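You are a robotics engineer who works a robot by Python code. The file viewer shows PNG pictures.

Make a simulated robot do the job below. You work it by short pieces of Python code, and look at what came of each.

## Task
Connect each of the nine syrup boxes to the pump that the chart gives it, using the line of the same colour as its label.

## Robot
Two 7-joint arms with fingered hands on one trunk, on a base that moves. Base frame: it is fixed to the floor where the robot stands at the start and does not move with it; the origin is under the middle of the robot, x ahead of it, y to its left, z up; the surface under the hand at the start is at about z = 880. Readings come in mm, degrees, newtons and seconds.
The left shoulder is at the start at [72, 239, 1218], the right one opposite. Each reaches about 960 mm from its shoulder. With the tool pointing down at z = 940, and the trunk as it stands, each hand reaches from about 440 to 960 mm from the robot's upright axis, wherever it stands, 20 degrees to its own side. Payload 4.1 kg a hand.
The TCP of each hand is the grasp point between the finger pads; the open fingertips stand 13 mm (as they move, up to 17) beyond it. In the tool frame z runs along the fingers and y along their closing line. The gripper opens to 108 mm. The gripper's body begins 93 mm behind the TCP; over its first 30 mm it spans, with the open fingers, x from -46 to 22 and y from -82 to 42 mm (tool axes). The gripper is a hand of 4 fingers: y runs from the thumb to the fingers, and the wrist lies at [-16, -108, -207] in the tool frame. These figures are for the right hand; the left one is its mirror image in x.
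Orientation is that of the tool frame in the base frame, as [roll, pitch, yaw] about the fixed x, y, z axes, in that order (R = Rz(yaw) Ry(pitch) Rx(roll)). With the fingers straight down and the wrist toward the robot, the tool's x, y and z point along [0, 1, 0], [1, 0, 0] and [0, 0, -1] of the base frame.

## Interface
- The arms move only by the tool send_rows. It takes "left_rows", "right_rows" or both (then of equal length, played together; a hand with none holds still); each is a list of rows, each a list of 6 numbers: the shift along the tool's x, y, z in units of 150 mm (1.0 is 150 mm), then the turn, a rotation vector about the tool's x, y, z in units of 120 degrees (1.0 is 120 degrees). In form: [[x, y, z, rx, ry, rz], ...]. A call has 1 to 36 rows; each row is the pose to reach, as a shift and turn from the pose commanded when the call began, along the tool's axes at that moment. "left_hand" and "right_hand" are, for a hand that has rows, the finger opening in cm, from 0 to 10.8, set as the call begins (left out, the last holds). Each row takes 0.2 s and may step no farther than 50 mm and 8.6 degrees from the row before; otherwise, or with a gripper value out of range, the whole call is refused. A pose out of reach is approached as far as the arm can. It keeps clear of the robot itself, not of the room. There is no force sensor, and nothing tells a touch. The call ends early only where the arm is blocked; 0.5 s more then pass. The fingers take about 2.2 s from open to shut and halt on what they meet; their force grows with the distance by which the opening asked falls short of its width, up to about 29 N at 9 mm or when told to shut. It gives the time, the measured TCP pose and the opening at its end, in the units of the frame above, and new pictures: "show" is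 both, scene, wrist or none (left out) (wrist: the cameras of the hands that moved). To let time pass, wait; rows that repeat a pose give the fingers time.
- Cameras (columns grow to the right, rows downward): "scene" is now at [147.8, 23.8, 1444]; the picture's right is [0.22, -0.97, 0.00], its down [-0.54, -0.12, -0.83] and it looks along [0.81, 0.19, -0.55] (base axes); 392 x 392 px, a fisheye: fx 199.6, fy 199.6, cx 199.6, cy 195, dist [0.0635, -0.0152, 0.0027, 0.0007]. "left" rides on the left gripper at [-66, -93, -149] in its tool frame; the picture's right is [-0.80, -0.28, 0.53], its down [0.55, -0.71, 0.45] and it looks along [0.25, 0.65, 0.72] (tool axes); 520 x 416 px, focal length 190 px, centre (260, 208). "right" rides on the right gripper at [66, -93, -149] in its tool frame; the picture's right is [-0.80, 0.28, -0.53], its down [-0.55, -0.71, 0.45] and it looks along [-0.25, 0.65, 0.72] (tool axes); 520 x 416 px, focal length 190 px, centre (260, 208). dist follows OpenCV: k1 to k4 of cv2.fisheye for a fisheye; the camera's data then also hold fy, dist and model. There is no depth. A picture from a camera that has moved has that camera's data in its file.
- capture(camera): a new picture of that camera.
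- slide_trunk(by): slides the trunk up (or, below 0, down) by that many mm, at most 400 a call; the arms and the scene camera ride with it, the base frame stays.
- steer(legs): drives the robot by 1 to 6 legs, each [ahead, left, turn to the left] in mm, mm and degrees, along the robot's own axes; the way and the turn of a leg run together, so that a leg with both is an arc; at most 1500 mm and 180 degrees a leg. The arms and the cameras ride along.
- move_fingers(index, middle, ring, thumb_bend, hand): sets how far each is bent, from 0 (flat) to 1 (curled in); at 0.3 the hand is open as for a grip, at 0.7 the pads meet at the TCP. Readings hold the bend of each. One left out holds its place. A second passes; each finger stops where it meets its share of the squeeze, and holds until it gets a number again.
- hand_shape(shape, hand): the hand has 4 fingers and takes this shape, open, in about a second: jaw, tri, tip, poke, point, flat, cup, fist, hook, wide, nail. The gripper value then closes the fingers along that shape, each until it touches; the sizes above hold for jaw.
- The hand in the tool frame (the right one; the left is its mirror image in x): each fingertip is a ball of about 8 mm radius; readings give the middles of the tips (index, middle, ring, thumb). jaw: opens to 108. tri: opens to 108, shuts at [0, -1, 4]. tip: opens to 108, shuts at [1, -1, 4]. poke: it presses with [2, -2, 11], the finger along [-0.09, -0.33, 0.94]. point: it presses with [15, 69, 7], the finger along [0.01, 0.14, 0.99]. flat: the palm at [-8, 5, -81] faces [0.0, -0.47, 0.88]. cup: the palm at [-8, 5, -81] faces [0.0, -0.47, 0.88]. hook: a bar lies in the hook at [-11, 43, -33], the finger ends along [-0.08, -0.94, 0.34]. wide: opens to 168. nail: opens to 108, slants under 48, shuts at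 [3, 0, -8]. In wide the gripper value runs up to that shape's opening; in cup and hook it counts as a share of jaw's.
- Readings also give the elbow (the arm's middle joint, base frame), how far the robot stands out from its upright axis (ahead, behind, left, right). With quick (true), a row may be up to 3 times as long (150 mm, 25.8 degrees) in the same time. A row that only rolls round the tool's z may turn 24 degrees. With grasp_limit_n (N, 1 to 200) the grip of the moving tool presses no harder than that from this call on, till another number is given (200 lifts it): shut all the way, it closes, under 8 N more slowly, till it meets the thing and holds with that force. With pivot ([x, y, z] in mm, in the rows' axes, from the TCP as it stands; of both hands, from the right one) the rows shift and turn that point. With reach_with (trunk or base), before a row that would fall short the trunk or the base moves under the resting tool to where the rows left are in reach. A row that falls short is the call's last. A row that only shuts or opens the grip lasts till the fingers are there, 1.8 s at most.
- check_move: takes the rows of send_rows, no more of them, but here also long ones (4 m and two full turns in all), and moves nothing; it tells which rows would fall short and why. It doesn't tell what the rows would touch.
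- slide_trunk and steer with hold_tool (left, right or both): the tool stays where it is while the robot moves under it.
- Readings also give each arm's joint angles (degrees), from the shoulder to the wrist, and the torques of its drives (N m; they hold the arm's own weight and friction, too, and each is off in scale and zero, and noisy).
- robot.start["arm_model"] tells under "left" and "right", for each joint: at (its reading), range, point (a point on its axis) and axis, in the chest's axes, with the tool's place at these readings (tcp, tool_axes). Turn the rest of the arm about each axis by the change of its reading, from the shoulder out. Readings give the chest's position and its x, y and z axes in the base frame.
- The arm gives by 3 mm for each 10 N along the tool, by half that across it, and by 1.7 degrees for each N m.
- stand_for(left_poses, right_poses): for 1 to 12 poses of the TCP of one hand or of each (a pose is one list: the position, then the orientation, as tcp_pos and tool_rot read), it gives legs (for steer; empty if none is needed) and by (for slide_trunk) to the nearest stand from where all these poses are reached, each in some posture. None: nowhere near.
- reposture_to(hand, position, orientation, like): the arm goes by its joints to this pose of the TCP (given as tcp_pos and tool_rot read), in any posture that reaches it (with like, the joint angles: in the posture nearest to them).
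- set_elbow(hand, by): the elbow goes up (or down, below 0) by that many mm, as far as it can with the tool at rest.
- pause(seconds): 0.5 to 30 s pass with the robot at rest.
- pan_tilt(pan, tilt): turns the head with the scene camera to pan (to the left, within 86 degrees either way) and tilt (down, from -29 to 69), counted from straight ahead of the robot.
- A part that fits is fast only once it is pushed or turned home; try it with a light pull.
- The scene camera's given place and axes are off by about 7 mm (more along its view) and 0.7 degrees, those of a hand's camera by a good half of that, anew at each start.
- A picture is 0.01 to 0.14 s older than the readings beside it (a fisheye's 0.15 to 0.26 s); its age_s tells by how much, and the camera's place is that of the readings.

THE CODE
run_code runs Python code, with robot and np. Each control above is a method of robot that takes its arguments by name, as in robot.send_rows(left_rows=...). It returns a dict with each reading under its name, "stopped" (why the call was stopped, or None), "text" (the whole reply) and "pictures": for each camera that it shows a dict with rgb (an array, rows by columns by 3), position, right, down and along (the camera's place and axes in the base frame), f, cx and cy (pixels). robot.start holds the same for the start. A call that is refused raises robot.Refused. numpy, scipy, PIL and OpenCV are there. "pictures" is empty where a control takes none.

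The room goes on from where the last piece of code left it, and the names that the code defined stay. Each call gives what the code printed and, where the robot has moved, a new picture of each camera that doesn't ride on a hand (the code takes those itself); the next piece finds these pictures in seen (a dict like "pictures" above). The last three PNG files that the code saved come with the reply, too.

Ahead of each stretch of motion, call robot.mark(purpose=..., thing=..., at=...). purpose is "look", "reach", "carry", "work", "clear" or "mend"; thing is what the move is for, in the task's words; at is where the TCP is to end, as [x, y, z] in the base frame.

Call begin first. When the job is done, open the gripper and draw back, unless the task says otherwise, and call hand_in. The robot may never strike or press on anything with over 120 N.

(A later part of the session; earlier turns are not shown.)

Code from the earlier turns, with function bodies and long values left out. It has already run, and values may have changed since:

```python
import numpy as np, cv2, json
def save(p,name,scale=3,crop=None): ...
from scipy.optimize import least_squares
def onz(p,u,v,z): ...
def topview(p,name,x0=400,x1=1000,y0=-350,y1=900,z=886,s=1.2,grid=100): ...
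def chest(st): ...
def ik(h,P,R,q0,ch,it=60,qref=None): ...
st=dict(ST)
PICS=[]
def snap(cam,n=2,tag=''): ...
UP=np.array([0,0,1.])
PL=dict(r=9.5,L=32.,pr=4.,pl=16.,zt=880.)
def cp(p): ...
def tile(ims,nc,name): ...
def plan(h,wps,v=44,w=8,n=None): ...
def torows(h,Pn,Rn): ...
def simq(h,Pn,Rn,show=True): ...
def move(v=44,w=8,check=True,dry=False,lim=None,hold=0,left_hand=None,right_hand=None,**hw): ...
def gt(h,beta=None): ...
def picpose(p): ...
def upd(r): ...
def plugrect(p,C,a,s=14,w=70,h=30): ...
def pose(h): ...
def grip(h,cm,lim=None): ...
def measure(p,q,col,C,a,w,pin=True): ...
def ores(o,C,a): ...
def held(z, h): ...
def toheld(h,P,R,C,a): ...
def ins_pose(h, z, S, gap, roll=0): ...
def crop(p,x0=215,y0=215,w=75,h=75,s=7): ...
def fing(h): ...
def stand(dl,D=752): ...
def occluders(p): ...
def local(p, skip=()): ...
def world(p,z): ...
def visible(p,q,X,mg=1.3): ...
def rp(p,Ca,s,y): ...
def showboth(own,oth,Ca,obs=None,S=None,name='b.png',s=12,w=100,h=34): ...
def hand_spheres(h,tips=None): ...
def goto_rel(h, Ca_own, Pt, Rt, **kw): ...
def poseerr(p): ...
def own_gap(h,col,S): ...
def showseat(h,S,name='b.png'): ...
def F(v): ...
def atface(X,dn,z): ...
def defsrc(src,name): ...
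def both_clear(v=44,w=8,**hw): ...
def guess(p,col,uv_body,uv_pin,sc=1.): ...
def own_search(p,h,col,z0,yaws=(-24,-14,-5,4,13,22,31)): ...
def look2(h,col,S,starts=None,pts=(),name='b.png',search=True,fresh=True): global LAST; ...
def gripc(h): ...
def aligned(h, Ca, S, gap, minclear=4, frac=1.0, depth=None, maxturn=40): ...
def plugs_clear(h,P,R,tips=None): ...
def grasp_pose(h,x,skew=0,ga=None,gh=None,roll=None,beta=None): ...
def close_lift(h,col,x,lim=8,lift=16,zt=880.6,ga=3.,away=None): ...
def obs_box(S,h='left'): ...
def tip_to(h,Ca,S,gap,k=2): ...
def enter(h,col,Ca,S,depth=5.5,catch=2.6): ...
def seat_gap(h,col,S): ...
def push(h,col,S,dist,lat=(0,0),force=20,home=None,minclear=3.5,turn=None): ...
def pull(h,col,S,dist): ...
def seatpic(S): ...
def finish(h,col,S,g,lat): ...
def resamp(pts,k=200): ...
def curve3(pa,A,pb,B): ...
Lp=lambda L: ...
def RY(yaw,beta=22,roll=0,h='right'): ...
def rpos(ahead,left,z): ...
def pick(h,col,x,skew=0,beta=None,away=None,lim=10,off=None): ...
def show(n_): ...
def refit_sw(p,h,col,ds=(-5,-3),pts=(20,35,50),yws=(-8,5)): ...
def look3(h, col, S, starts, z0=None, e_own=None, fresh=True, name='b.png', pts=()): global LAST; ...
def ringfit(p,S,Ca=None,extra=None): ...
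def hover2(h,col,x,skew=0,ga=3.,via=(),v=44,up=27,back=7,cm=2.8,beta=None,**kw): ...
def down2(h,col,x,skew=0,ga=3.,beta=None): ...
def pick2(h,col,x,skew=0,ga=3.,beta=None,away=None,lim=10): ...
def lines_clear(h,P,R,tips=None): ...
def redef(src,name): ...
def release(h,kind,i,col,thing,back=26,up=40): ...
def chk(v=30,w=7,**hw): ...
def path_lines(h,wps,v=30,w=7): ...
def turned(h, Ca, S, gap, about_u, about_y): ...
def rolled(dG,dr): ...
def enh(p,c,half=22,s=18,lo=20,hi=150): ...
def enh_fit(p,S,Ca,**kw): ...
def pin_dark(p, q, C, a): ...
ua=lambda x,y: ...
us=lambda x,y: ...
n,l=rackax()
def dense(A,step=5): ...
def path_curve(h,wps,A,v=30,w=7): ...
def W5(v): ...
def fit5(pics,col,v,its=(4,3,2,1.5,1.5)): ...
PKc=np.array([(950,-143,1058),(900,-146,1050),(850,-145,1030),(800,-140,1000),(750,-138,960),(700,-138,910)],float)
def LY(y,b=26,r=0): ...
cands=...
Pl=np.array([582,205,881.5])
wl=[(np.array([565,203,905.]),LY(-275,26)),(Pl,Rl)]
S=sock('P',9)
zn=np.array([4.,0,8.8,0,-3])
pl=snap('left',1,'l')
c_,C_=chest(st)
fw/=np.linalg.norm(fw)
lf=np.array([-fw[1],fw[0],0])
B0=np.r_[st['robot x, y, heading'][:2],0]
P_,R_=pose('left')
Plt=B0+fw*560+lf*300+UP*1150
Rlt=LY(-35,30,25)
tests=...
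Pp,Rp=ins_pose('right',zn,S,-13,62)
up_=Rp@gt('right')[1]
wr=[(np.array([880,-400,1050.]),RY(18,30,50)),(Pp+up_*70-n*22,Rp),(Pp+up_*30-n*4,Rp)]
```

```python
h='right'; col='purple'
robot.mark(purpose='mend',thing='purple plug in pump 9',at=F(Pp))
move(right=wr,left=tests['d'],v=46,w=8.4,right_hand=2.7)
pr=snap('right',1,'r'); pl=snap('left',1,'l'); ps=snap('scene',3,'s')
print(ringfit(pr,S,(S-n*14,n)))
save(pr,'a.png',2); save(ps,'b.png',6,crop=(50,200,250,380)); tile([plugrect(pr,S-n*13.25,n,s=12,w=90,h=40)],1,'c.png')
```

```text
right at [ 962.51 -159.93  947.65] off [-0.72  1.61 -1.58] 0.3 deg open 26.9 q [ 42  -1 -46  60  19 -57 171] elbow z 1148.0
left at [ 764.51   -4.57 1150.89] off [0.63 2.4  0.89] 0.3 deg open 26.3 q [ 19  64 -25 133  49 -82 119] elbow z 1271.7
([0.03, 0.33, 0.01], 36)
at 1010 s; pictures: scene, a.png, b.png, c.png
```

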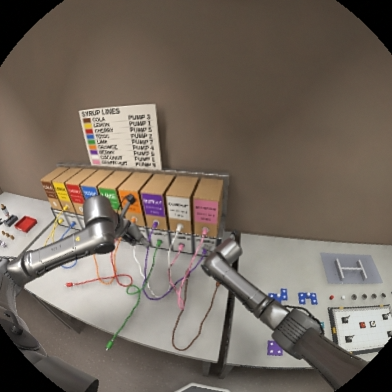

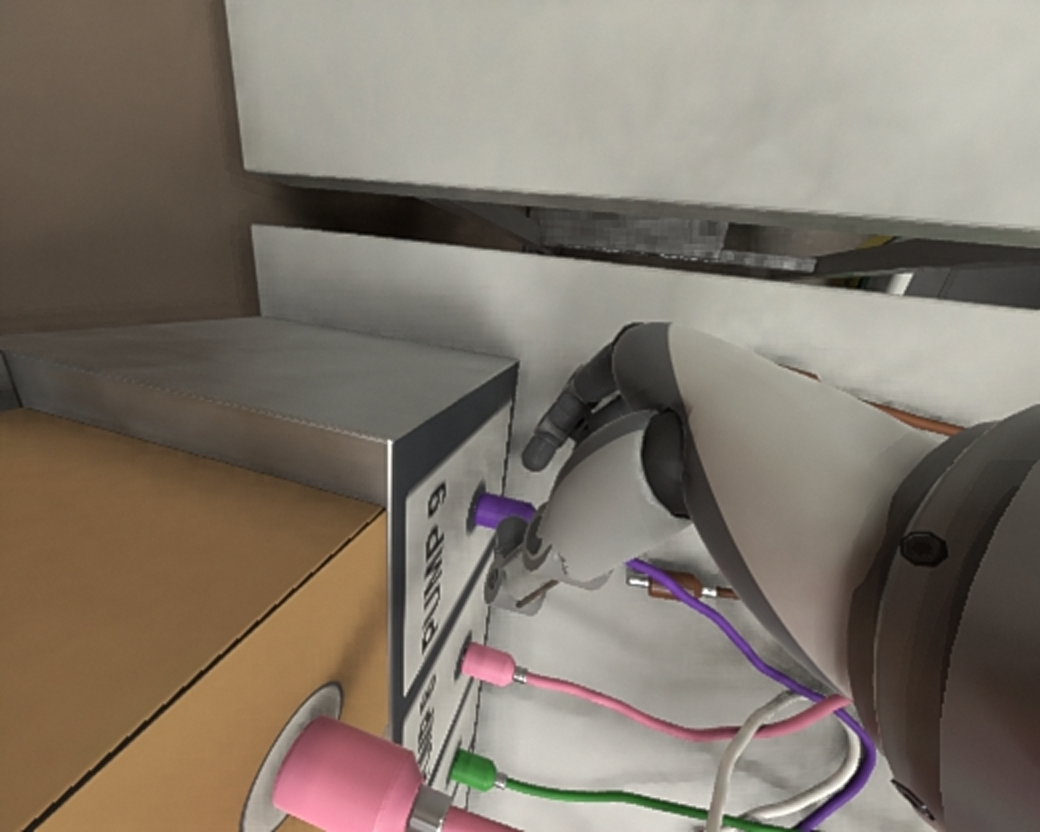

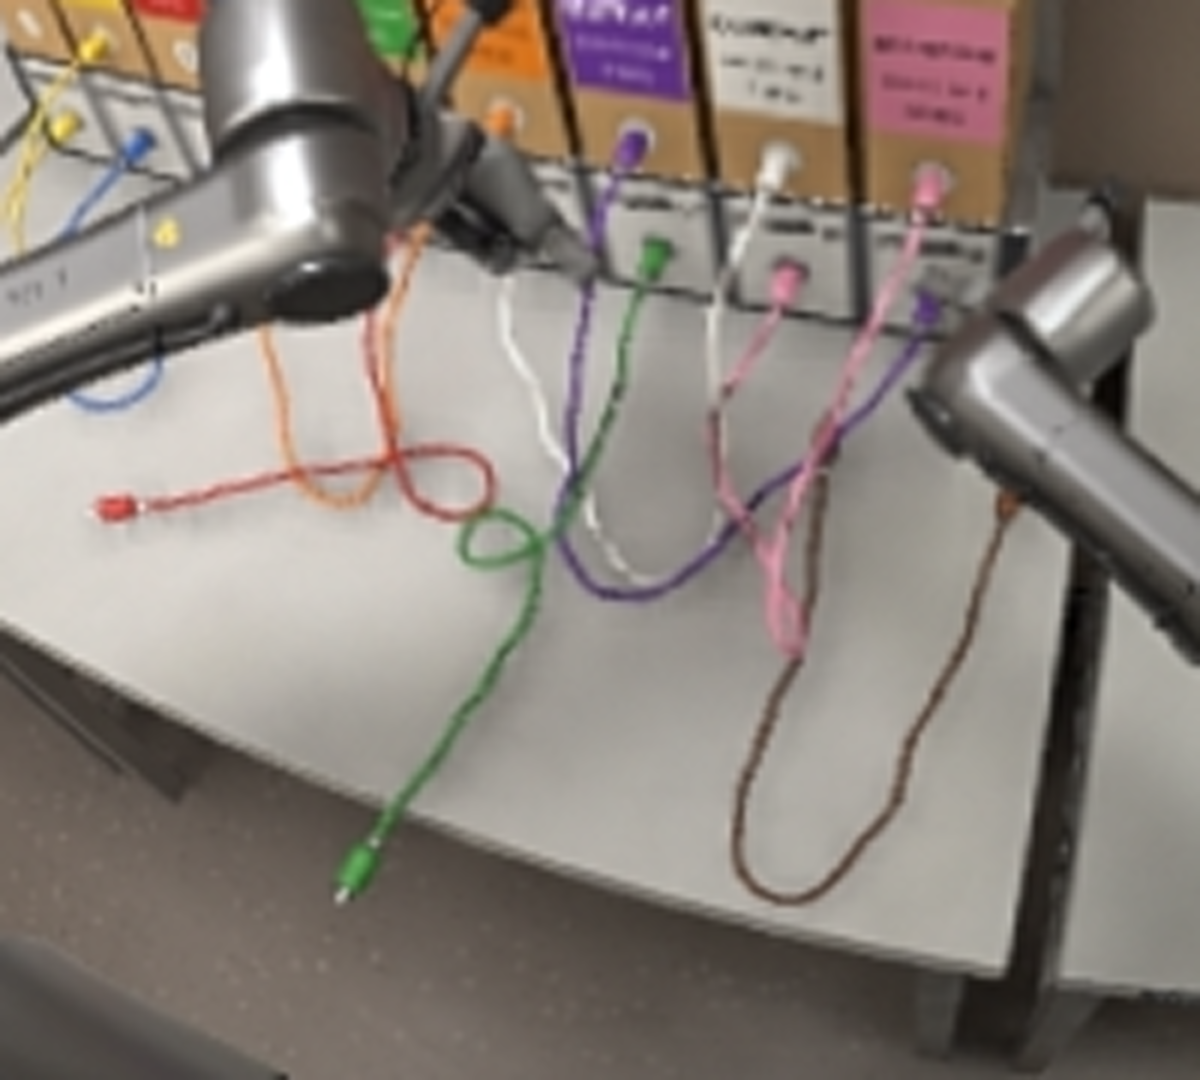

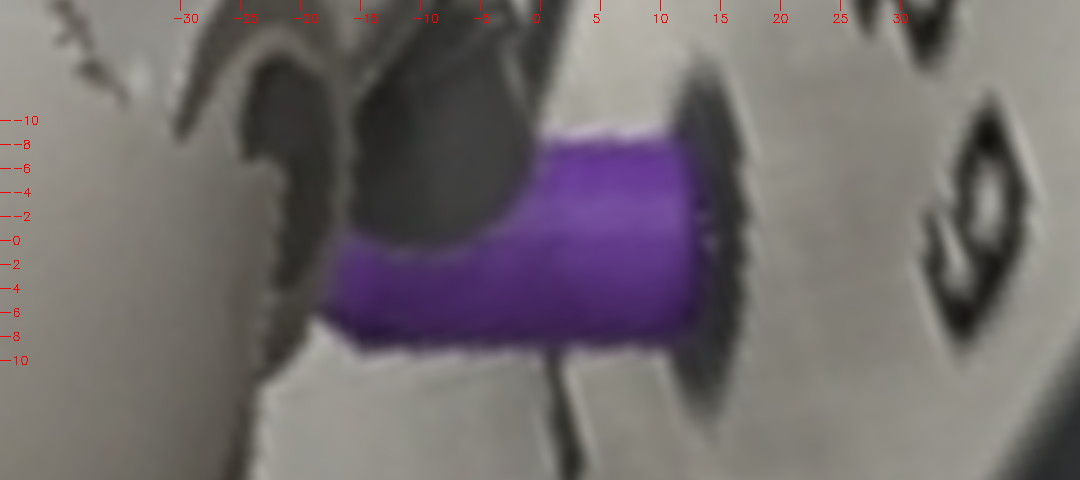

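```python
zn=np.array([4.,0,8.8,0,-3]); Pp,Rp=ins_pose('right',zn,S,-12.3,62)
pe=poseerr(pr); print(pe[0]-pose(h)[0])
print(chk(10,4,right=[(Pp,Rp),(Pp+n*7,Rp),(Pp-n*4,Rp)]))
print(st.get("right joints allow a turn about the tool's z of"))
```

```text
[ 0.14 -0.31 -0.1 ]
6 rows: every row is in reach
[70.0, -60.0]
at 1010 s; pictures: scene
```

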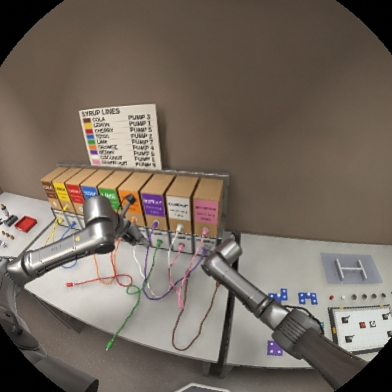

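```python
move(right=[(Pp,Rp)],v=10,w=4)
def own_only(h,col,S,z0,sd=(3,1.5,1.,3,3)):
    p=snap(h,1,'own '+col); c_,a_=held(z0,h); Pq,Rq=picpose(p); print('ring',ringfit(p,S,(Pq+Rq@c_,Rq@a_)))
    Pq,Rq=poseerr(p); Cg=S-n*(PL['L']/2+1.); z0=toheld(h,Pq,Rq,Cg,n); q=cp(p)
    v=np.zeros(2)
    e_=np.cross(Cg-q['position'],n); e_/=np.linalg.norm(e_)
    for w_ in (3,2,1.5,1.5):
        o=measure(p,q,col,Cg+n*v[0]+e_*v[1],n,w_,pin=False)
        v=least_squares(lambda v:ores(o,Cg+n*v[0]+e_*v[1],n),v,loss='soft_l1',f_scale=.3).x
    C=Cg+n*v[0]+e_*v[1]; z=toheld(h,Pq,Rq,C,n); print('gap %.1f side %.1f'%(1-v[0],v[1]),'in tool',z,fing(h))
    return 1-v[0],z,plugrect(p,S-n*13.25,n,s=9,w=80,h=40)
g,z_,im0=own_only(h,col,S,zn); tile([im0],1,'a.png')
```

```text
right at [ 963.64 -134.59  934.03] off [-0.91  0.09 -1.13] 0.3 deg open 26.9 q [ 45  -5 -49  52  19 -51 173] elbow z 1161.5
ring ([1.0, 0.85, -0.06], 37)
gap 2.8 side 0.0 in tool [ 3.11 -1.19  8.99  0.26 -2.99] t 1011.5 open 26.9 idx [0.8, 21.2, -7.4] th [0.5, -23.0, -8.9] mid z -51.2
at 1011 s; pictures: scene, a.png
```

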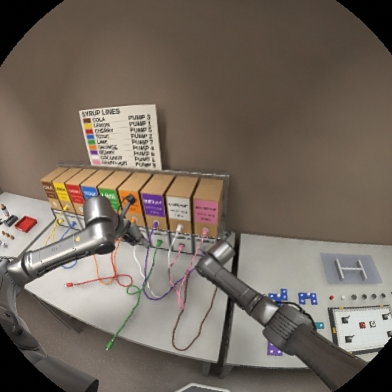

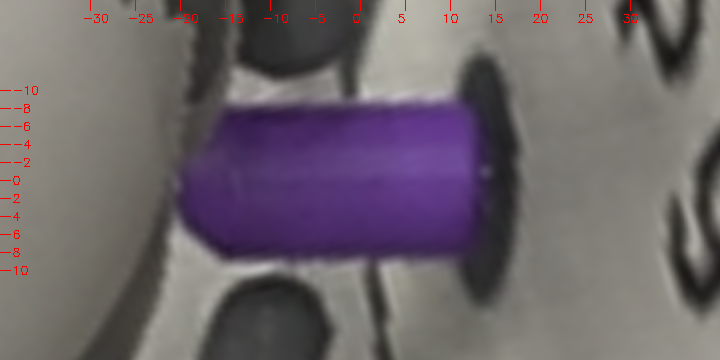

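```python
grip(h,0,lim=14); P_,R_=pose(h)
upd(robot.send_rows(right_rows=torows(h,[P_+n*3,P_+n*5.5,P_+n*7.5],[R_]*3),right_hand=0,grasp_limit_n=24)); short=float((P_+n*7.5-pose(h)[0])@n); print('short',short)
g,z_,im1=own_only(h,col,S,z_); ims=[im0,im1]
if g<1.5:
    P_,R_=pose(h); d_=short+3.4; upd(robot.send_rows(right_rows=torows(h,[P_-n*d_*.6,P_-n*d_],[R_]*2))); print('moved',(pose(h)[0]-P_)@n)
    g,z_,im2=own_only(h,col,S,z_); ims.append(im2)
tile(ims,2,'a.png')
```

```text
right opening 12.3 tips [[2.3, 13.5, -7.4], [-9.2, -4.5, -57.7], [-27.3, -6.9, -66.2], [1.2, -14.1, -8.9]] t 1013.1
short 4.7090354520496165
ring ([0.4, 0.74, 0.12], 36)
gap 1.2 side 0.9 in tool [ 2.52 -0.06  9.74  0.08 -2.94] t 1014.2 open 13.3 idx [2.9, 13.2, -8.1] th [0.5, -13.3, -9.4] mid z -63.4
moved -1.0573121190845884
ring ([0.31, 0.24, 0.04], 38)
gap 1.2 side 1.0 in tool [ 3.81 -0.71 10.6  -0.08 -2.99] t 1015.1 open 11.8 idx [4.2, 12.4, -8.1] th [0.1, -13.5, -8.5] mid z -62.6
at 1015 s; pictures: scene, a.png
```

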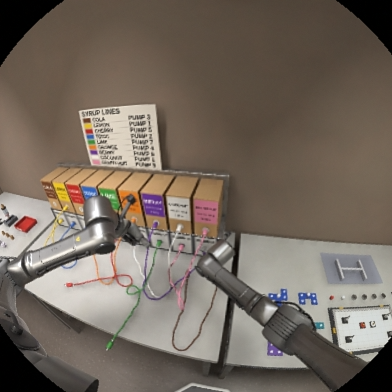

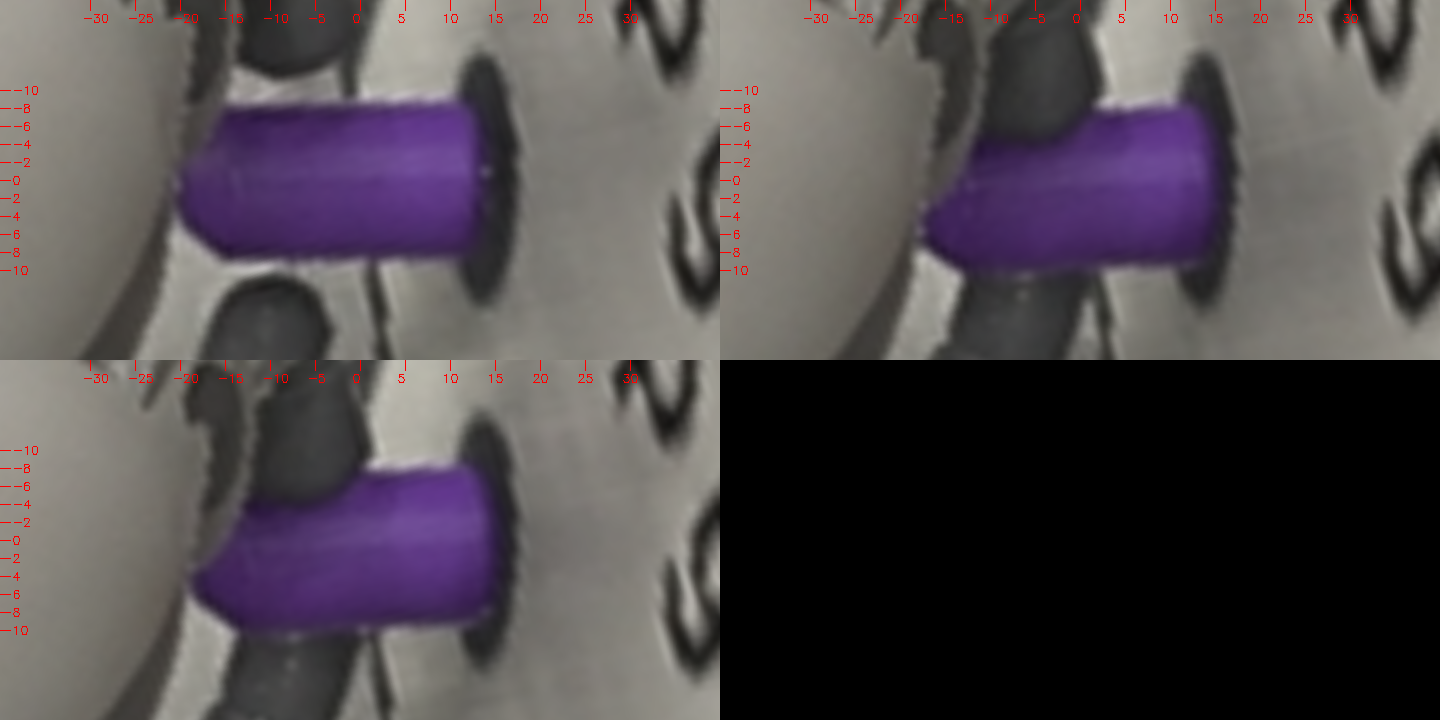

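```python
wrel=release(h,'P',9,'purple','purple plug in pump 9',back=20,up=40)
ps0=[p_ for p_ in PICS if p_['tag']=='s'][-1]; ps=snap('scene',3,'s')
tile([crop(ps0,90,270,80,100,6),crop(ps,90,270,80,100,6)],2,'a.png')
pso=[p_ for p_ in PICS if p_['tag']=='s' and abs(p_['st']['time_s']-955)<2][-1]; pro=[p_ for p_ in PICS if p_['tag']=='r' and abs(p_['st']['time_s']-955)<2][-1]
topview(cp(pso),'b.png',400,960,200,900,886,1.7,50)
```

```text
right opening 28.7 tips [[1.0, 22.1, -8.4], [-10.5, -4.9, -52.6], [-27.4, -7.0, -61.4], [-0.1, -21.9, -8.5]] t 1016.6
at 1017 s; pictures: scene, a.png, b.png
```

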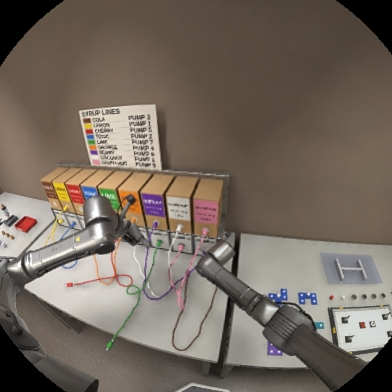

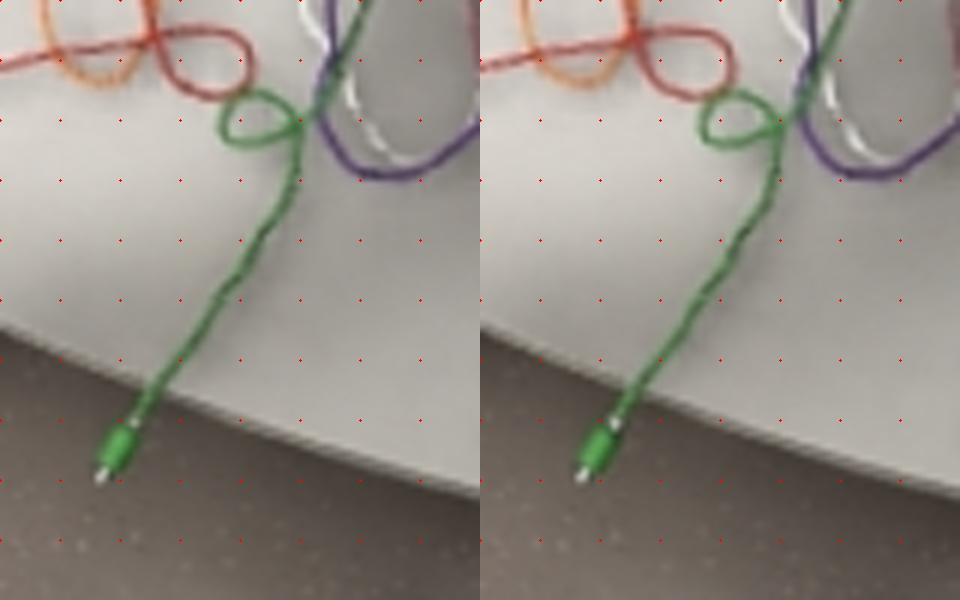

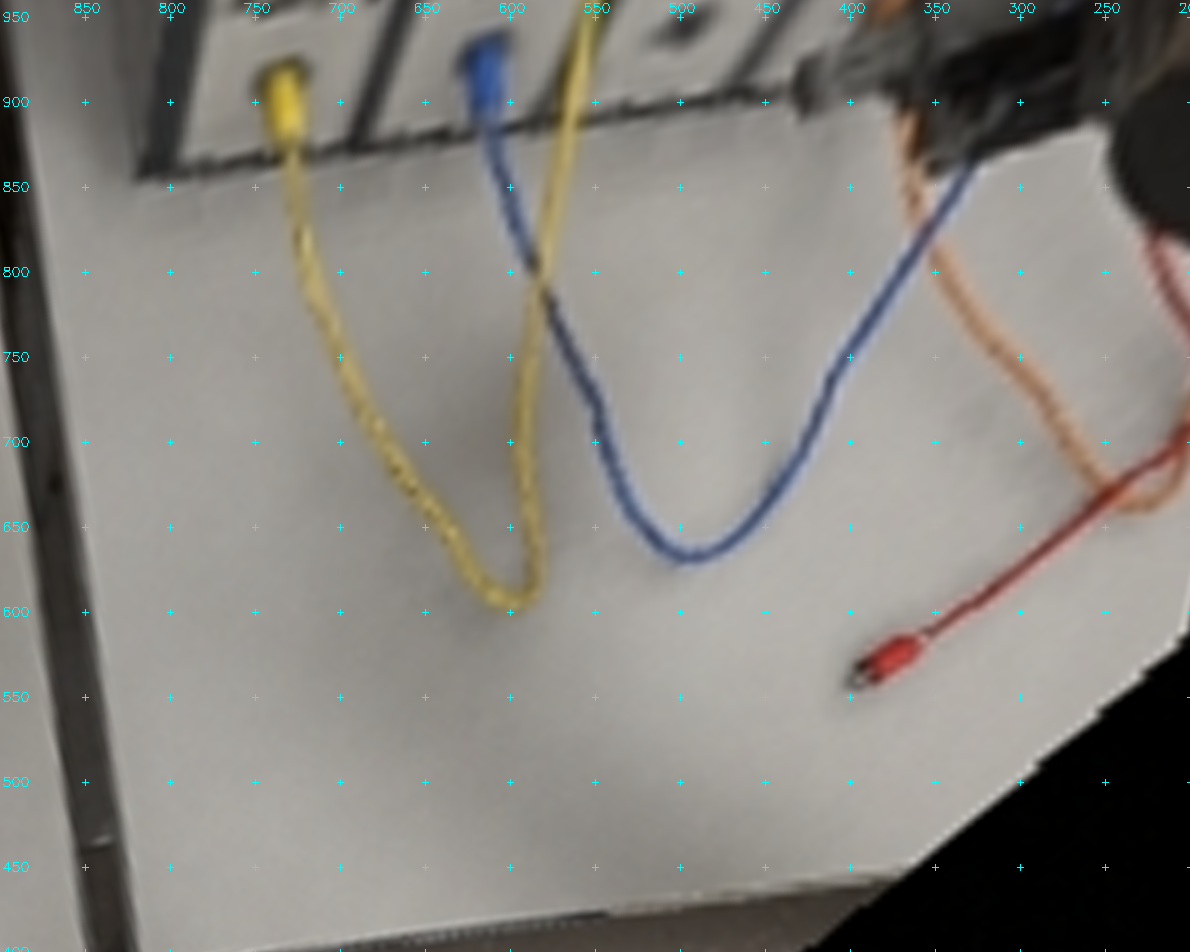

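```python
Prt=B0+fw*580-lf*370+UP*1135
wr=wrel+[(np.array([890,-330,1030.]),RY(18,30,52)),(Prt,RY(32,30,30))]
print(chk(44,8,right=wr)); both_clear(44,8,right=wr); print(path_lines('right',wr),min(path_curve('right',wr,PKc)))
robot.mark(purpose='clear',thing='purple plug in pump 9',at=F(Prt))
move(right=wr,v=44,w=8)
robot.mark(purpose='reach',thing='brown line',at=[537.,-190.,881.5])
stand(0,D=950)
pl=snap('left',1,'l'); ps=snap('scene',3,'s'); print(local(pl),pose('left')[0])
save(pl,'a.png',2); topview(cp(ps),'b.png',400,1020,-400,200,883,1.8,50)
```

```text
15 rows: every row is in reach
arms, rack, table, plugs: [[174, 197, 226, 256, 288, 318, 347, 358, 358, 358, 358, 358, 358, 358, 358], [25, 44, 64, 90, 121, 154, 186, 220, 256, 293, 330, 368, 406, 444, 458], [27, 45, 64, 83, 103, 121, 136, 148, 155, 168, 191, 208, 222, 237, 242], [15, 48, 68, 100, 137, 175, 214, 254, 294, 334, 374, 415, 455, 496, 511]]
{'P9': 16.3, 'B9': 31.6} 38
right at [ 857.99 -667.98 1134.76] off [-2.08  2.35 -0.24] 0.3 deg open 28.7 q [ 14  57 -13 125  48 -89 121] elbow z 1222.9
base [61.3, -392.7, 7.2] face 948 t 1023.0
(['P3', 'B5'], [-0.25, 0.15, 0.17, -0.09, -0.01, -0.06], 0.06) [ 577.25  -21.26 1150.7 ]
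at 1023 s; pictures: scene, a.png, b.png
```

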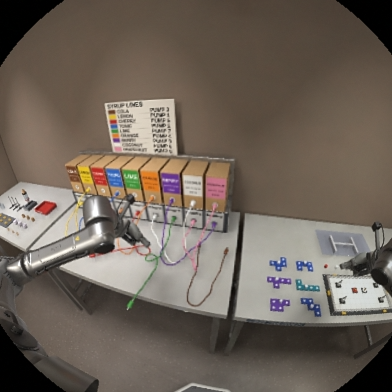

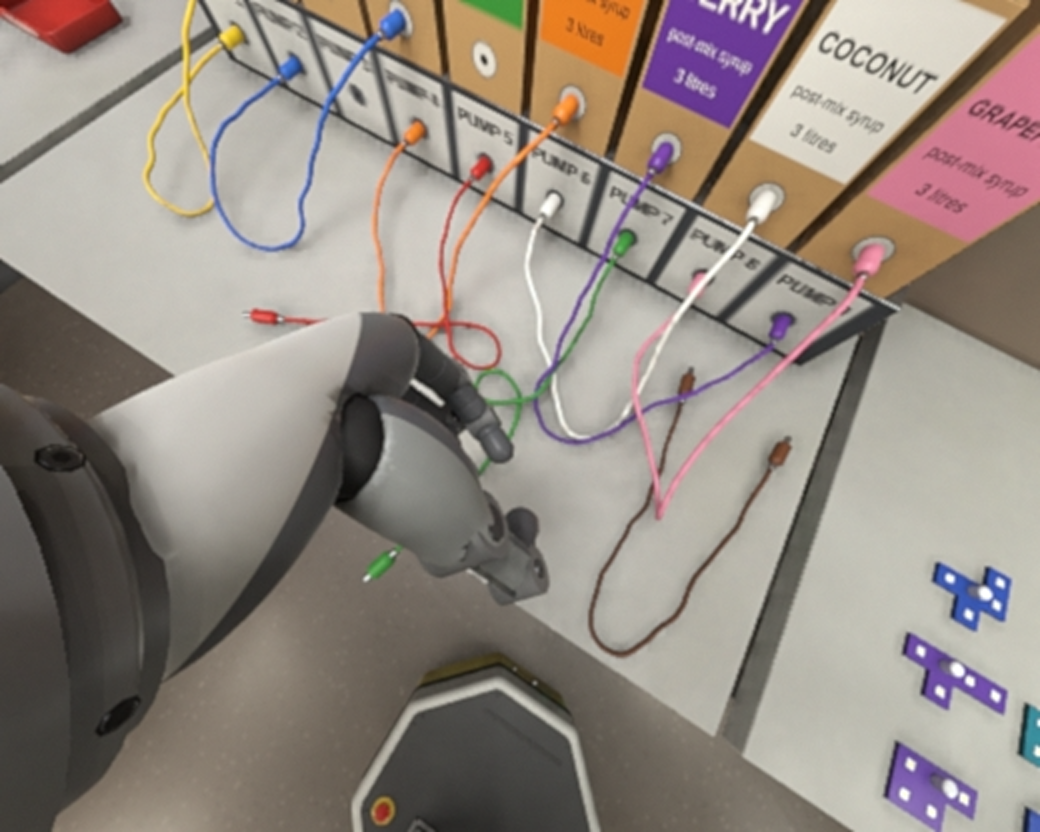

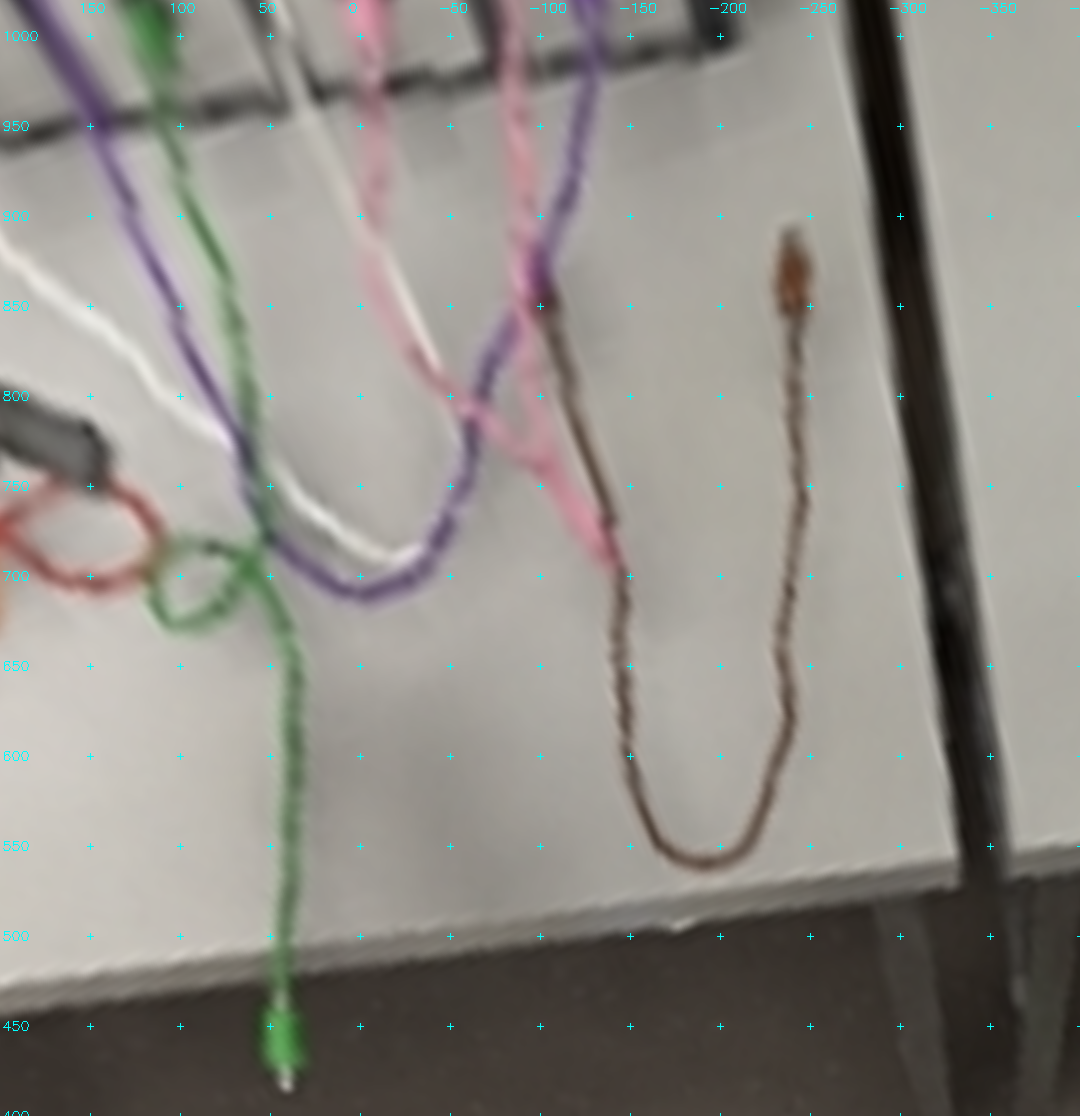

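```python
h='left'
U_=np.array([onz(cp(pl),u/2,v/2,883) for u,v in ((592,620),(598,642),(610,652),(622,655),(640,646),(660,628))]); print(np.round(U_))
X0=np.array([538.,-192,881.5]); Rb=LY(-90,24)
Pg=X0-Rb@np.array([-1.5,0,-8.])*[1,1,0]
wl0=[(np.array([560,-150,1010.]),LY(-68,26,8)),(Pg+UP*28,Rb)]
wl1=[(np.array([525,-250,935.]),Rb),(np.array([505,-285,1060.]),LY(-85,24)),(np.array([505,-255,1200.]),LY(-70,26,10)),(np.array([505,-150,1305.]),LY(-55,28,25))]
print(chk(36,8,left=wl0)); print(chk(45,8,left=wl0+[(Pg,Rb)]+wl1)); both_clear(45,8,left=wl0+[(Pg,Rb)]+wl1)
simq('left',*plan('left',wl0+[(Pg,Rb)]+wl1,45,8))
```

```text
[[ 555. -167.  883.]
 [ 542. -184.  883.]
 [ 542. -200.  883.]
 [ 548. -212.  883.]
 [ 567. -222.  883.]
 [ 595. -230.  883.]]
10 rows: every row is in reach
21 rows: left hand would fall short: row 16, 17, 18, 19, 20, 21 (row 16: joint 4, 6 at its end (1 is at the shoulder); short by 6.0 mm and 1.0 degrees; another posture of the arm reaches the last pose; with reach_with the robot looks for a place from which the rows are
arms, rack, table, plugs: [[358, 358, 358, 358, 358, 358, 358, 358, 358, 358, 358, 358, 358, 358, 358, 345, 344, 357, 356, 356, 356], [352, 355, 358, 362, 367, 374, 382, 391, 396, 408, 419, 428, 437, 442, 440, 439, 437, 434, 431, 431, 432], [247, 220, 194, 168, 141, 113, 81, 49, 10, 37, 71, 112, 154, 195, 237, 278, 314, 348, 377, 405, 415], [319, 320, 316, 318, 325, 335, 341, 347, 355, 367, 376, 385, 398, 405, 407, 413, 423, 429, 440, 451, 455]]
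0 [ 575.39  -35.18 1135.49] [ 19.44  63.42 -28.74 131.75  45.3  -79.42 116.49] 0 0 elbow [ 181.13  194.44 1266.93]
3 [ 565.22 -111.07 1052.54] [ 17.21  54.27 -42.14 128.92  26.21 -70.51 100.39] 0 0 elbow [ 183.66  158.57 1207.15]
6 [ 549.5  -170.94  962.04] [ 13.98  47.31 -52.05 119.3   13.79 -53.94  82.26] 0 0 elbow [ 172.11  124.93 1163.62]
9 [ 529.58 -230.21  916.18] [ 12.16  40.73 -56.92 113.77   7.58 -46.86  72.8 ] 0 0 elbow [ 167.03   90.23 1130.91]
12 [ 509.32 -277.44 1033.08] [ 15.91  37.26 -56.06 132.58   6.33 -72.19  78.64] 0 0 elbow [ 195.95   72.77 1124.95]
15 [ 505.   -263.55 1160.09] [ 29.82  38.69 -48.95 143.    23.78 -99.2   97.39] 32 5 elbow [ 281.86   81.27 1171.72]
18 [ 505.   -191.29 1263.71] [ 45.72  64.76 -37.15 143.    63.22 -91.33 122.09] 64 9 elbow [ 286.02  186.5  1348.4 ]
20 [ 505. -150. 1305.] [ 51.26  77.81 -34.17 143.    79.9  -82.57 123.89] 41 6 elbow [ 245.71  214.39 1428.66]
at 1023 s; pictures: scene
```

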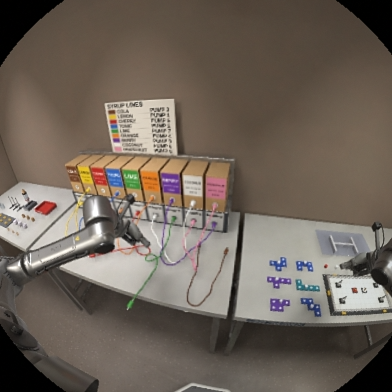

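```python
q0=np.array([16,37,-56,132,6,-72,79.]); ch=chest(st)
for X in ([560,-280,1210],[560,-280,1300],[550,-150,1300],[540,50,1300]):
    for (y_,b_,r_) in ((-85,24,0),(-85,50,15),(-60,45,30),(-40,35,30),(-25,30,30),(-60,24,30),(-85,24,30),(-85,45,40)):
        q,e,er,pts=ik('left',np.array(X,float),LY(y_,b_,r_),q0,ch,it=60)
        if e<1 and er<1 and q[3]<141 and abs(q[5])<112: print(X,(y_,b_,r_),np.round(q).astype(int))
```

```text
[560, -280, 1210] (-85, 50, 15) [ 32  48 -38 138  49 -67  97]
[560, -280, 1210] (-60, 24, 30) [ 67  55 -66 135  67 -79 130]
[560, -280, 1210] (-85, 24, 30) [ 71  56 -68 129  78 -70  99]
[560, -280, 1210] (-85, 45, 40) [ 53  56 -50 127  83 -66 102]
[560, -280, 1300] (-85, 50, 15) [ 44  54 -36 141  61 -69 105]
[560, -280, 1300] (-60, 24, 30) [ 85  61 -69 135  83 -74 131]
[560, -280, 1300] (-85, 24, 30) [ 84  60 -68 128  93 -70  98]
[560, -280, 1300] (-85, 45, 40) [ 65  61 -50 128  95 -66 105]
[550, -150, 1300] (-85, 50, 15) [ 30  71 -19 137  82 -58  85]
[550, -150, 1300] (-60, 24, 30) [ 71  79 -58 136  89 -73 111]
[550, -150, 1300] (-85, 24, 30) [ 73  76 -58 128 100 -72  80]
[550, -150, 1300] (-85, 45, 40) [ 53  74 -37 124 108 -70  85]
[540, 50, 1300] (-85, 24, 0) [  7  94  -1 128  89 -49  49]
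[540, 50, 1300] (-85, 50, 15) [ 11  76   8 114 109 -68  48]
[540, 50, 1300] (-60, 45, 30) [  9  88   1 121 101 -62  82]
[540, 50, 1300] (-40, 35, 30) [ 14  96  -7 129  89 -63 107]
[540, 50, 1300] (-25, 30, 30) [ 23  96 -15 133  83 -70 125]
[540, 50, 1300] (-60, 24, 30) [ 43  93 -33 120 101 -73  76]
[540, 50, 1300] (-85, 24, 30) [ 55  89 -42 111 110 -78  47]
[540, 50, 1300] (-85, 45, 40) [ 39  84 -24 102 120 -82  54]
at 1023 s; pictures: none, as the robot has not moved
```

```python
wl1=[(np.array([530,-250,935.]),LY(-90,26,5)),(np.array([535,-290,1060.]),LY(-88,32,18)),(np.array([555,-270,1210.]),LY(-85,40,30)),(np.array([550,-150,1300.]),LY(-78,40,30)),(np.array([540,30,1310.]),LY(-55,35,30))]
print(chk(45,8,left=wl0+[(Pg,Rb)]+wl1))
robot.mark(purpose='reach',thing='brown line',at=F(Pg))
move(left=wl0,v=36,w=8,left_hand=1.6)
pl=snap('left',1,'over brown'); save(pl,'a.png',2); im=topview(cp(pl),None,480,680,-290,-90,883,4,20); tile([im],1,'b.png'); print(fing(h))
```

```text
25 rows: every row is in reach
left at [ 540.53 -192.5   908.94] off [ 2.53  1.38 -0.56] 0.3 deg open 17.1 q [ 14  47 -59 112   9 -40  76] elbow z 1154.6
t 1026.0 open 17.1 idx [-1.5, 16.2, -6.4] th [-0.7, -17.3, -8.8] mid z -51.1
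at 1026 s; pictures: scene, a.png, b.png
```

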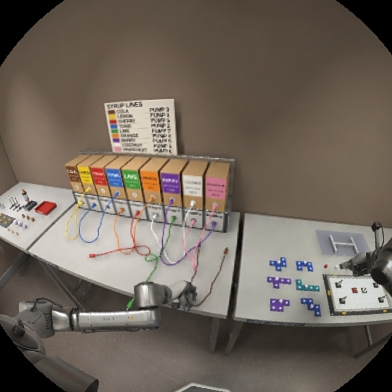

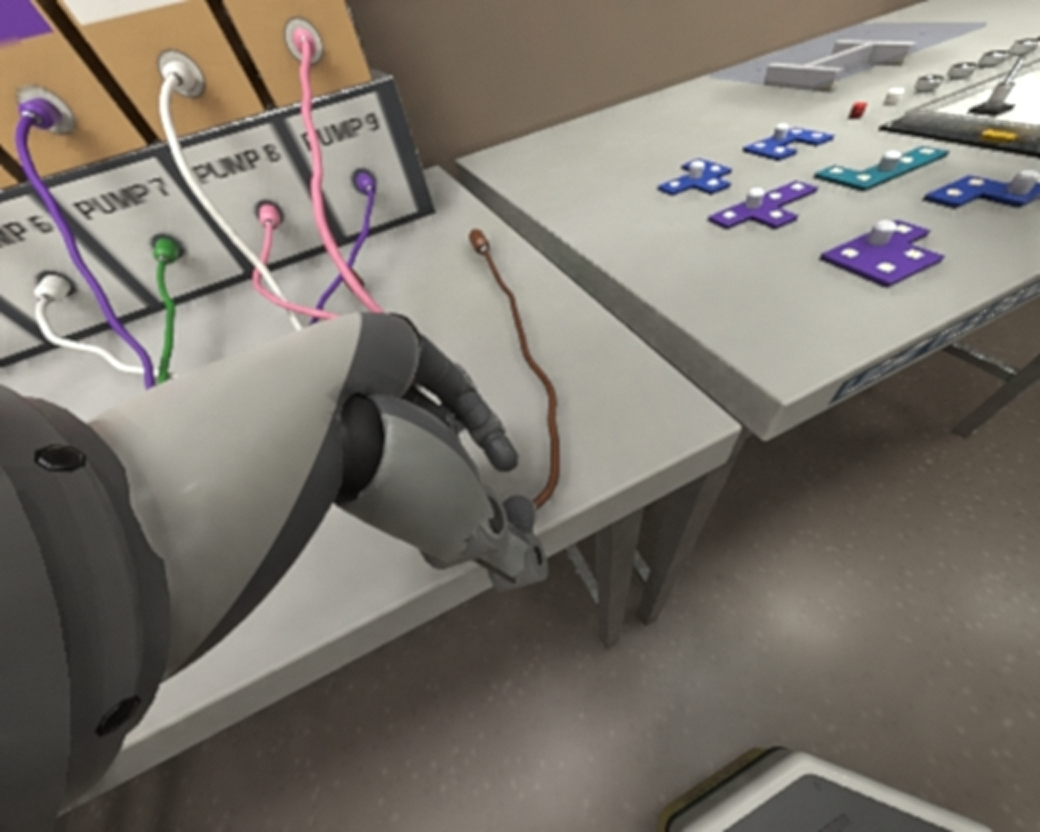

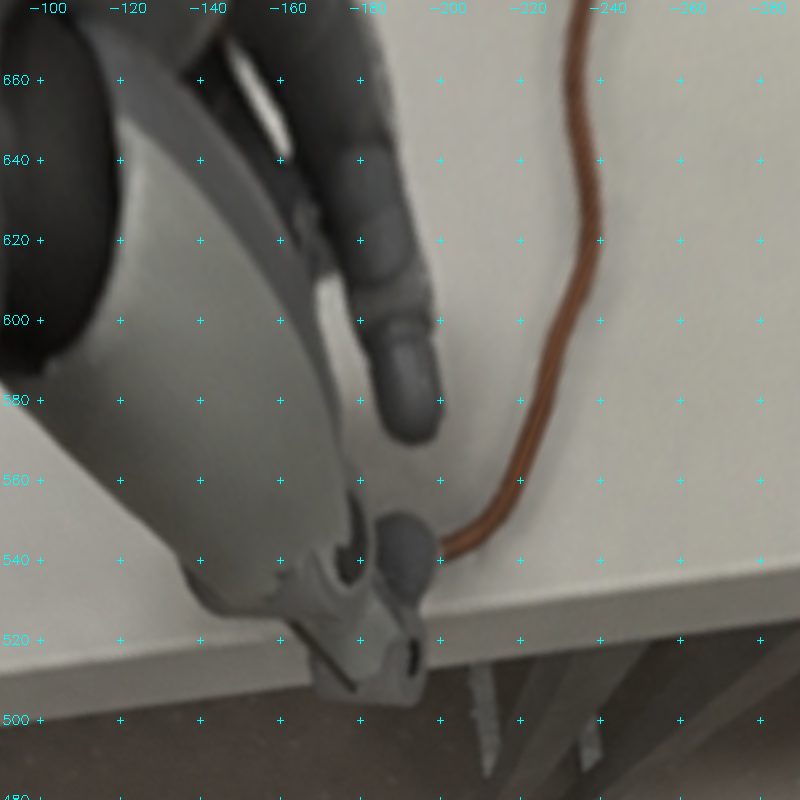

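```python
Pg=np.array([540.5,-191.5,880.6])
move(left=[(Pg,Rb)],v=11,w=4)
P_,R_=pose(h)
upd(robot.send_rows(left_rows=[[0]*6]*3,left_hand=0,grasp_limit_n=8)); print(fing(h))
p0=snap(h,1,'line')
robot.mark(purpose='carry',thing='brown line to the cola end of the table',at=[540.,30.,1310.])
move(left=[(P_+np.array([-3,-8,20.]),Rb)],v=8,w=4,left_hand=0,lim=12); print(fing(h))
p1=snap(h,1,'line'); tile([crop(p_,220,200,100,100,6) for p_ in (p0,p1)],2,'a.png')
```

```text
left at [ 539.23 -191.33  881.37] off [-1.27  0.17  0.77] 0.3 deg open 17.1 q [ 13  45 -59 108   8 -38  75] elbow z 1145.5
t 1028.8 open 0.1 idx [-3.6, 7.0, -6.0] th [-1.8, -7.4, -8.0] mid z -55.3
left at [ 534.69 -198.    899.56] off [-1.53  1.33 -1.8 ] 0.3 deg open 0.1 q [ 13  45 -59 111   8 -41  75] elbow z 1146.3
t 1030.2 open 0.1 idx [-4.4, 6.6, -5.8] th [-2.2, -6.8, -6.8] mid z -63.2
at 1030 s; pictures: scene, a.png
```

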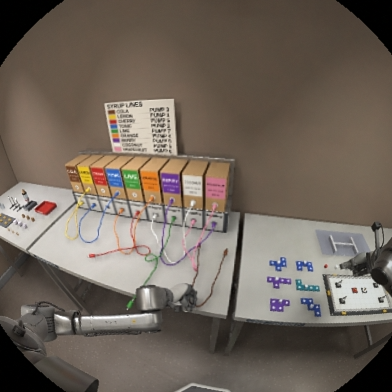

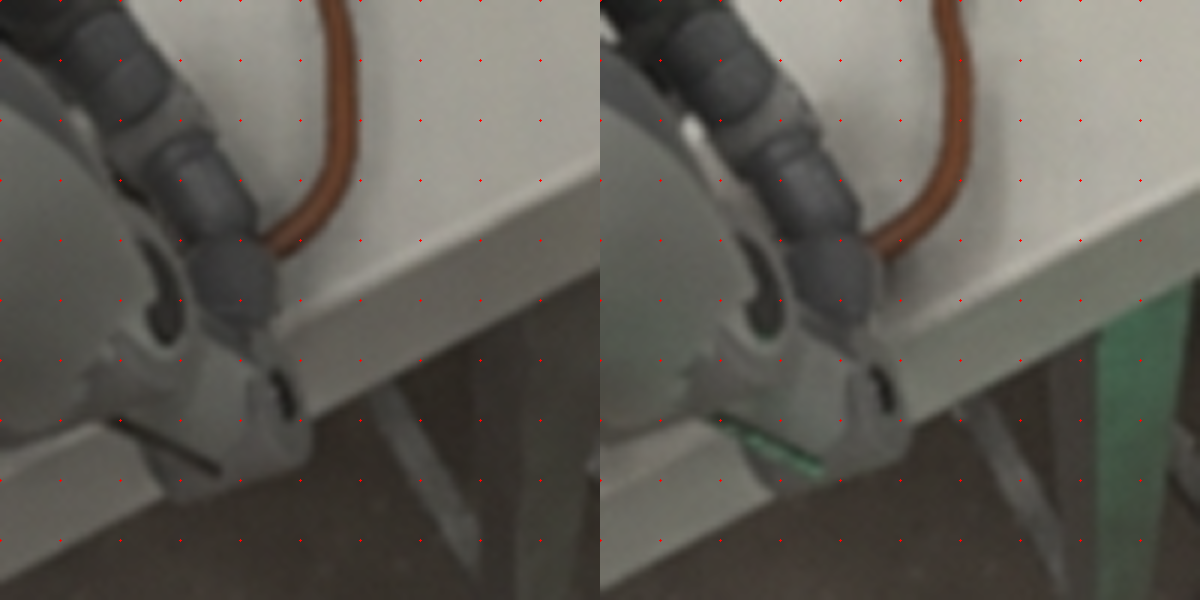

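```python
seen_t=set(); ims=[]
for p_ in PICS:
    s_=p_['st']
    for hh in ('left','right'):
        if s_.get(hh+'_opening',99)<8 and p_['cam']==hh and (hh,round(s_['time_s'])) not in seen_t:
            seen_t.add((hh,round(s_['time_s']))); tp=np.array(s_[hh+'_fingertips']); print(p_['id'],hh,p_['tag'],s_['time_s'],s_[hh+'_opening'],s_[hh+'_tcp_pos'],tp[0],tp[3],'%.1f'%np.linalg.norm(tp[0]-tp[3]))
            im=p_['rgb'] if hh=='left' else p_['rgb'][:,::-1].copy(); ims.append(crop(im,230,215,70,70,6))
tile(ims[-8:],4,'a.png'); save(snap('right',1,'r'),'b.png',2); save(snap('scene',4,'s'),'c.png',14,crop=(160,265,230,325))
```

```text
15 right grip W1 15.7 7.5 [856.2, -19.6, 898.9] [9.6 8.7 4.3] [  0.8 -11.5   1.7] 22.2
154 right lifted purple 203.1 1.1 [778.5, 426.9, 894.0] [ 3.3  1.8 -9.4] [  0.5 -14.4  -9.5] 16.4
266 right pinch yellow 323.0 0.2 [746.0, -63.6, 886.3] [ 3.6  6.1 -5.3] [  1.8 -10.4  -8.7] 16.9
267 right drawn 324.6 0.2 [744.5, -109.1, 906.0] [ 3.6  6.1 -5.3] [  1.6 -10.3  -8.2] 16.8
269 right drawn 328.1 0.2 [738.1, -270.0, 915.6] [ 3.6  6.1 -5.3] [  1.6 -10.3  -8.2] 16.8
272 right drawn 331.7 0.2 [720.6, -417.9, 968.1] [ 3.6  6.1 -5.3] [  1.6 -10.3  -8.2] 16.8
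276 right  335.8 0.2 [740.0, -316.9, 1291.8] [ 3.6  6.1 -5.3] [  1.6 -10.3  -8.2] 16.8
281 right  375.7 0.2 [505.5, 704.1, 891.3] [ 3.3  4.9 -6.6] [  1.6 -10.3  -8.2] 15.4
298 left  439.3 5.0 [624.5, 359.8, 886.7] [-3.3 10.  -6.9] [-2.1 -9.9 -9.1] 20.1
300 left  449.7 2.6 [625.7, 360.2, 886.6] [-3.3 10.  -6.9] [-2.1 -9.9 -9.1] 20.1
312 left  456.9 1.5 [611.2, 272.6, 888.1] [-2.9 12.9 -7.5] [-3.9 -5.3 -8.5] 18.3
313 left  459.2 0.1 [588.3, 293.7, 911.6] [-2.8 13.5 -7.3] [-3.9 -5.3 -8.5] 18.9
314 left  464.6 0.1 [563.6, 350.1, 920.3] [-2.8 13.5 -7.3] [-3.9 -5.3 -8.5] 18.9
318 left  481.4 0.1 [544.7, 418.5, 929.4] [-2.8 13.5 -7.3] [-3.2 -3.3 -8.2] 16.8
321 left  491.3 0.1 [534.8, 528.6, 940.0] [-2.8 13.5 -7.3] [-2.4 -5.2 -7.9] 18.7
325 left  507.7 0.1 [528.1, 650.0, 955.6] [-2.8 13.5 -7.3] [-2.4 -5.2 -7.9] 18.7
334 left  528.5 0.1 [524.4, 754.0, 966.8] [-2.6 12.6 -5.6] [-3.  -3.8 -8. ] 16.6
336 left  550.2 0.1 [774.4, 524.3, 1466.2] [-2.6 12.8 -6.7] [-3.  -3.8 -8. ] 16.7
339 left  558.3 0.1 [569.0, 572.1, 1250.9] [-2.6 12.8 -6.7] [-3.  -3.8 -8. ] 16.7
341 left  569.8 0.1 [715.4, 539.6, 984.4] [-2.6 12.8 -6.7] [-3.  -3.8 -8. ] 16.7
342 left  580.5 0.1 [745.5, 509.4, 890.7] [-2.6 12.8 -6.7] [-3.  -3.8 -8. ] 16.7
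444 left  732.7 0.3 [761.7, 260.2, 894.8] [-2.8  8.2 -6.1] [ -1.6 -10.4  -8.1] 18.7
699 left line 1028.8 0.1 [538.4, -191.2, 882.7] [-3.6  7.  -6. ] [-1.8 -7.4 -8. ] 14.6
700 left line 1030.2 0.1 [534.1, -199.6, 899.6] [-4.4  6.6 -5.8] [-2.2 -6.8 -6.8] 13.6
at 1030 s; pictures: a.png, b.png, c.png
```

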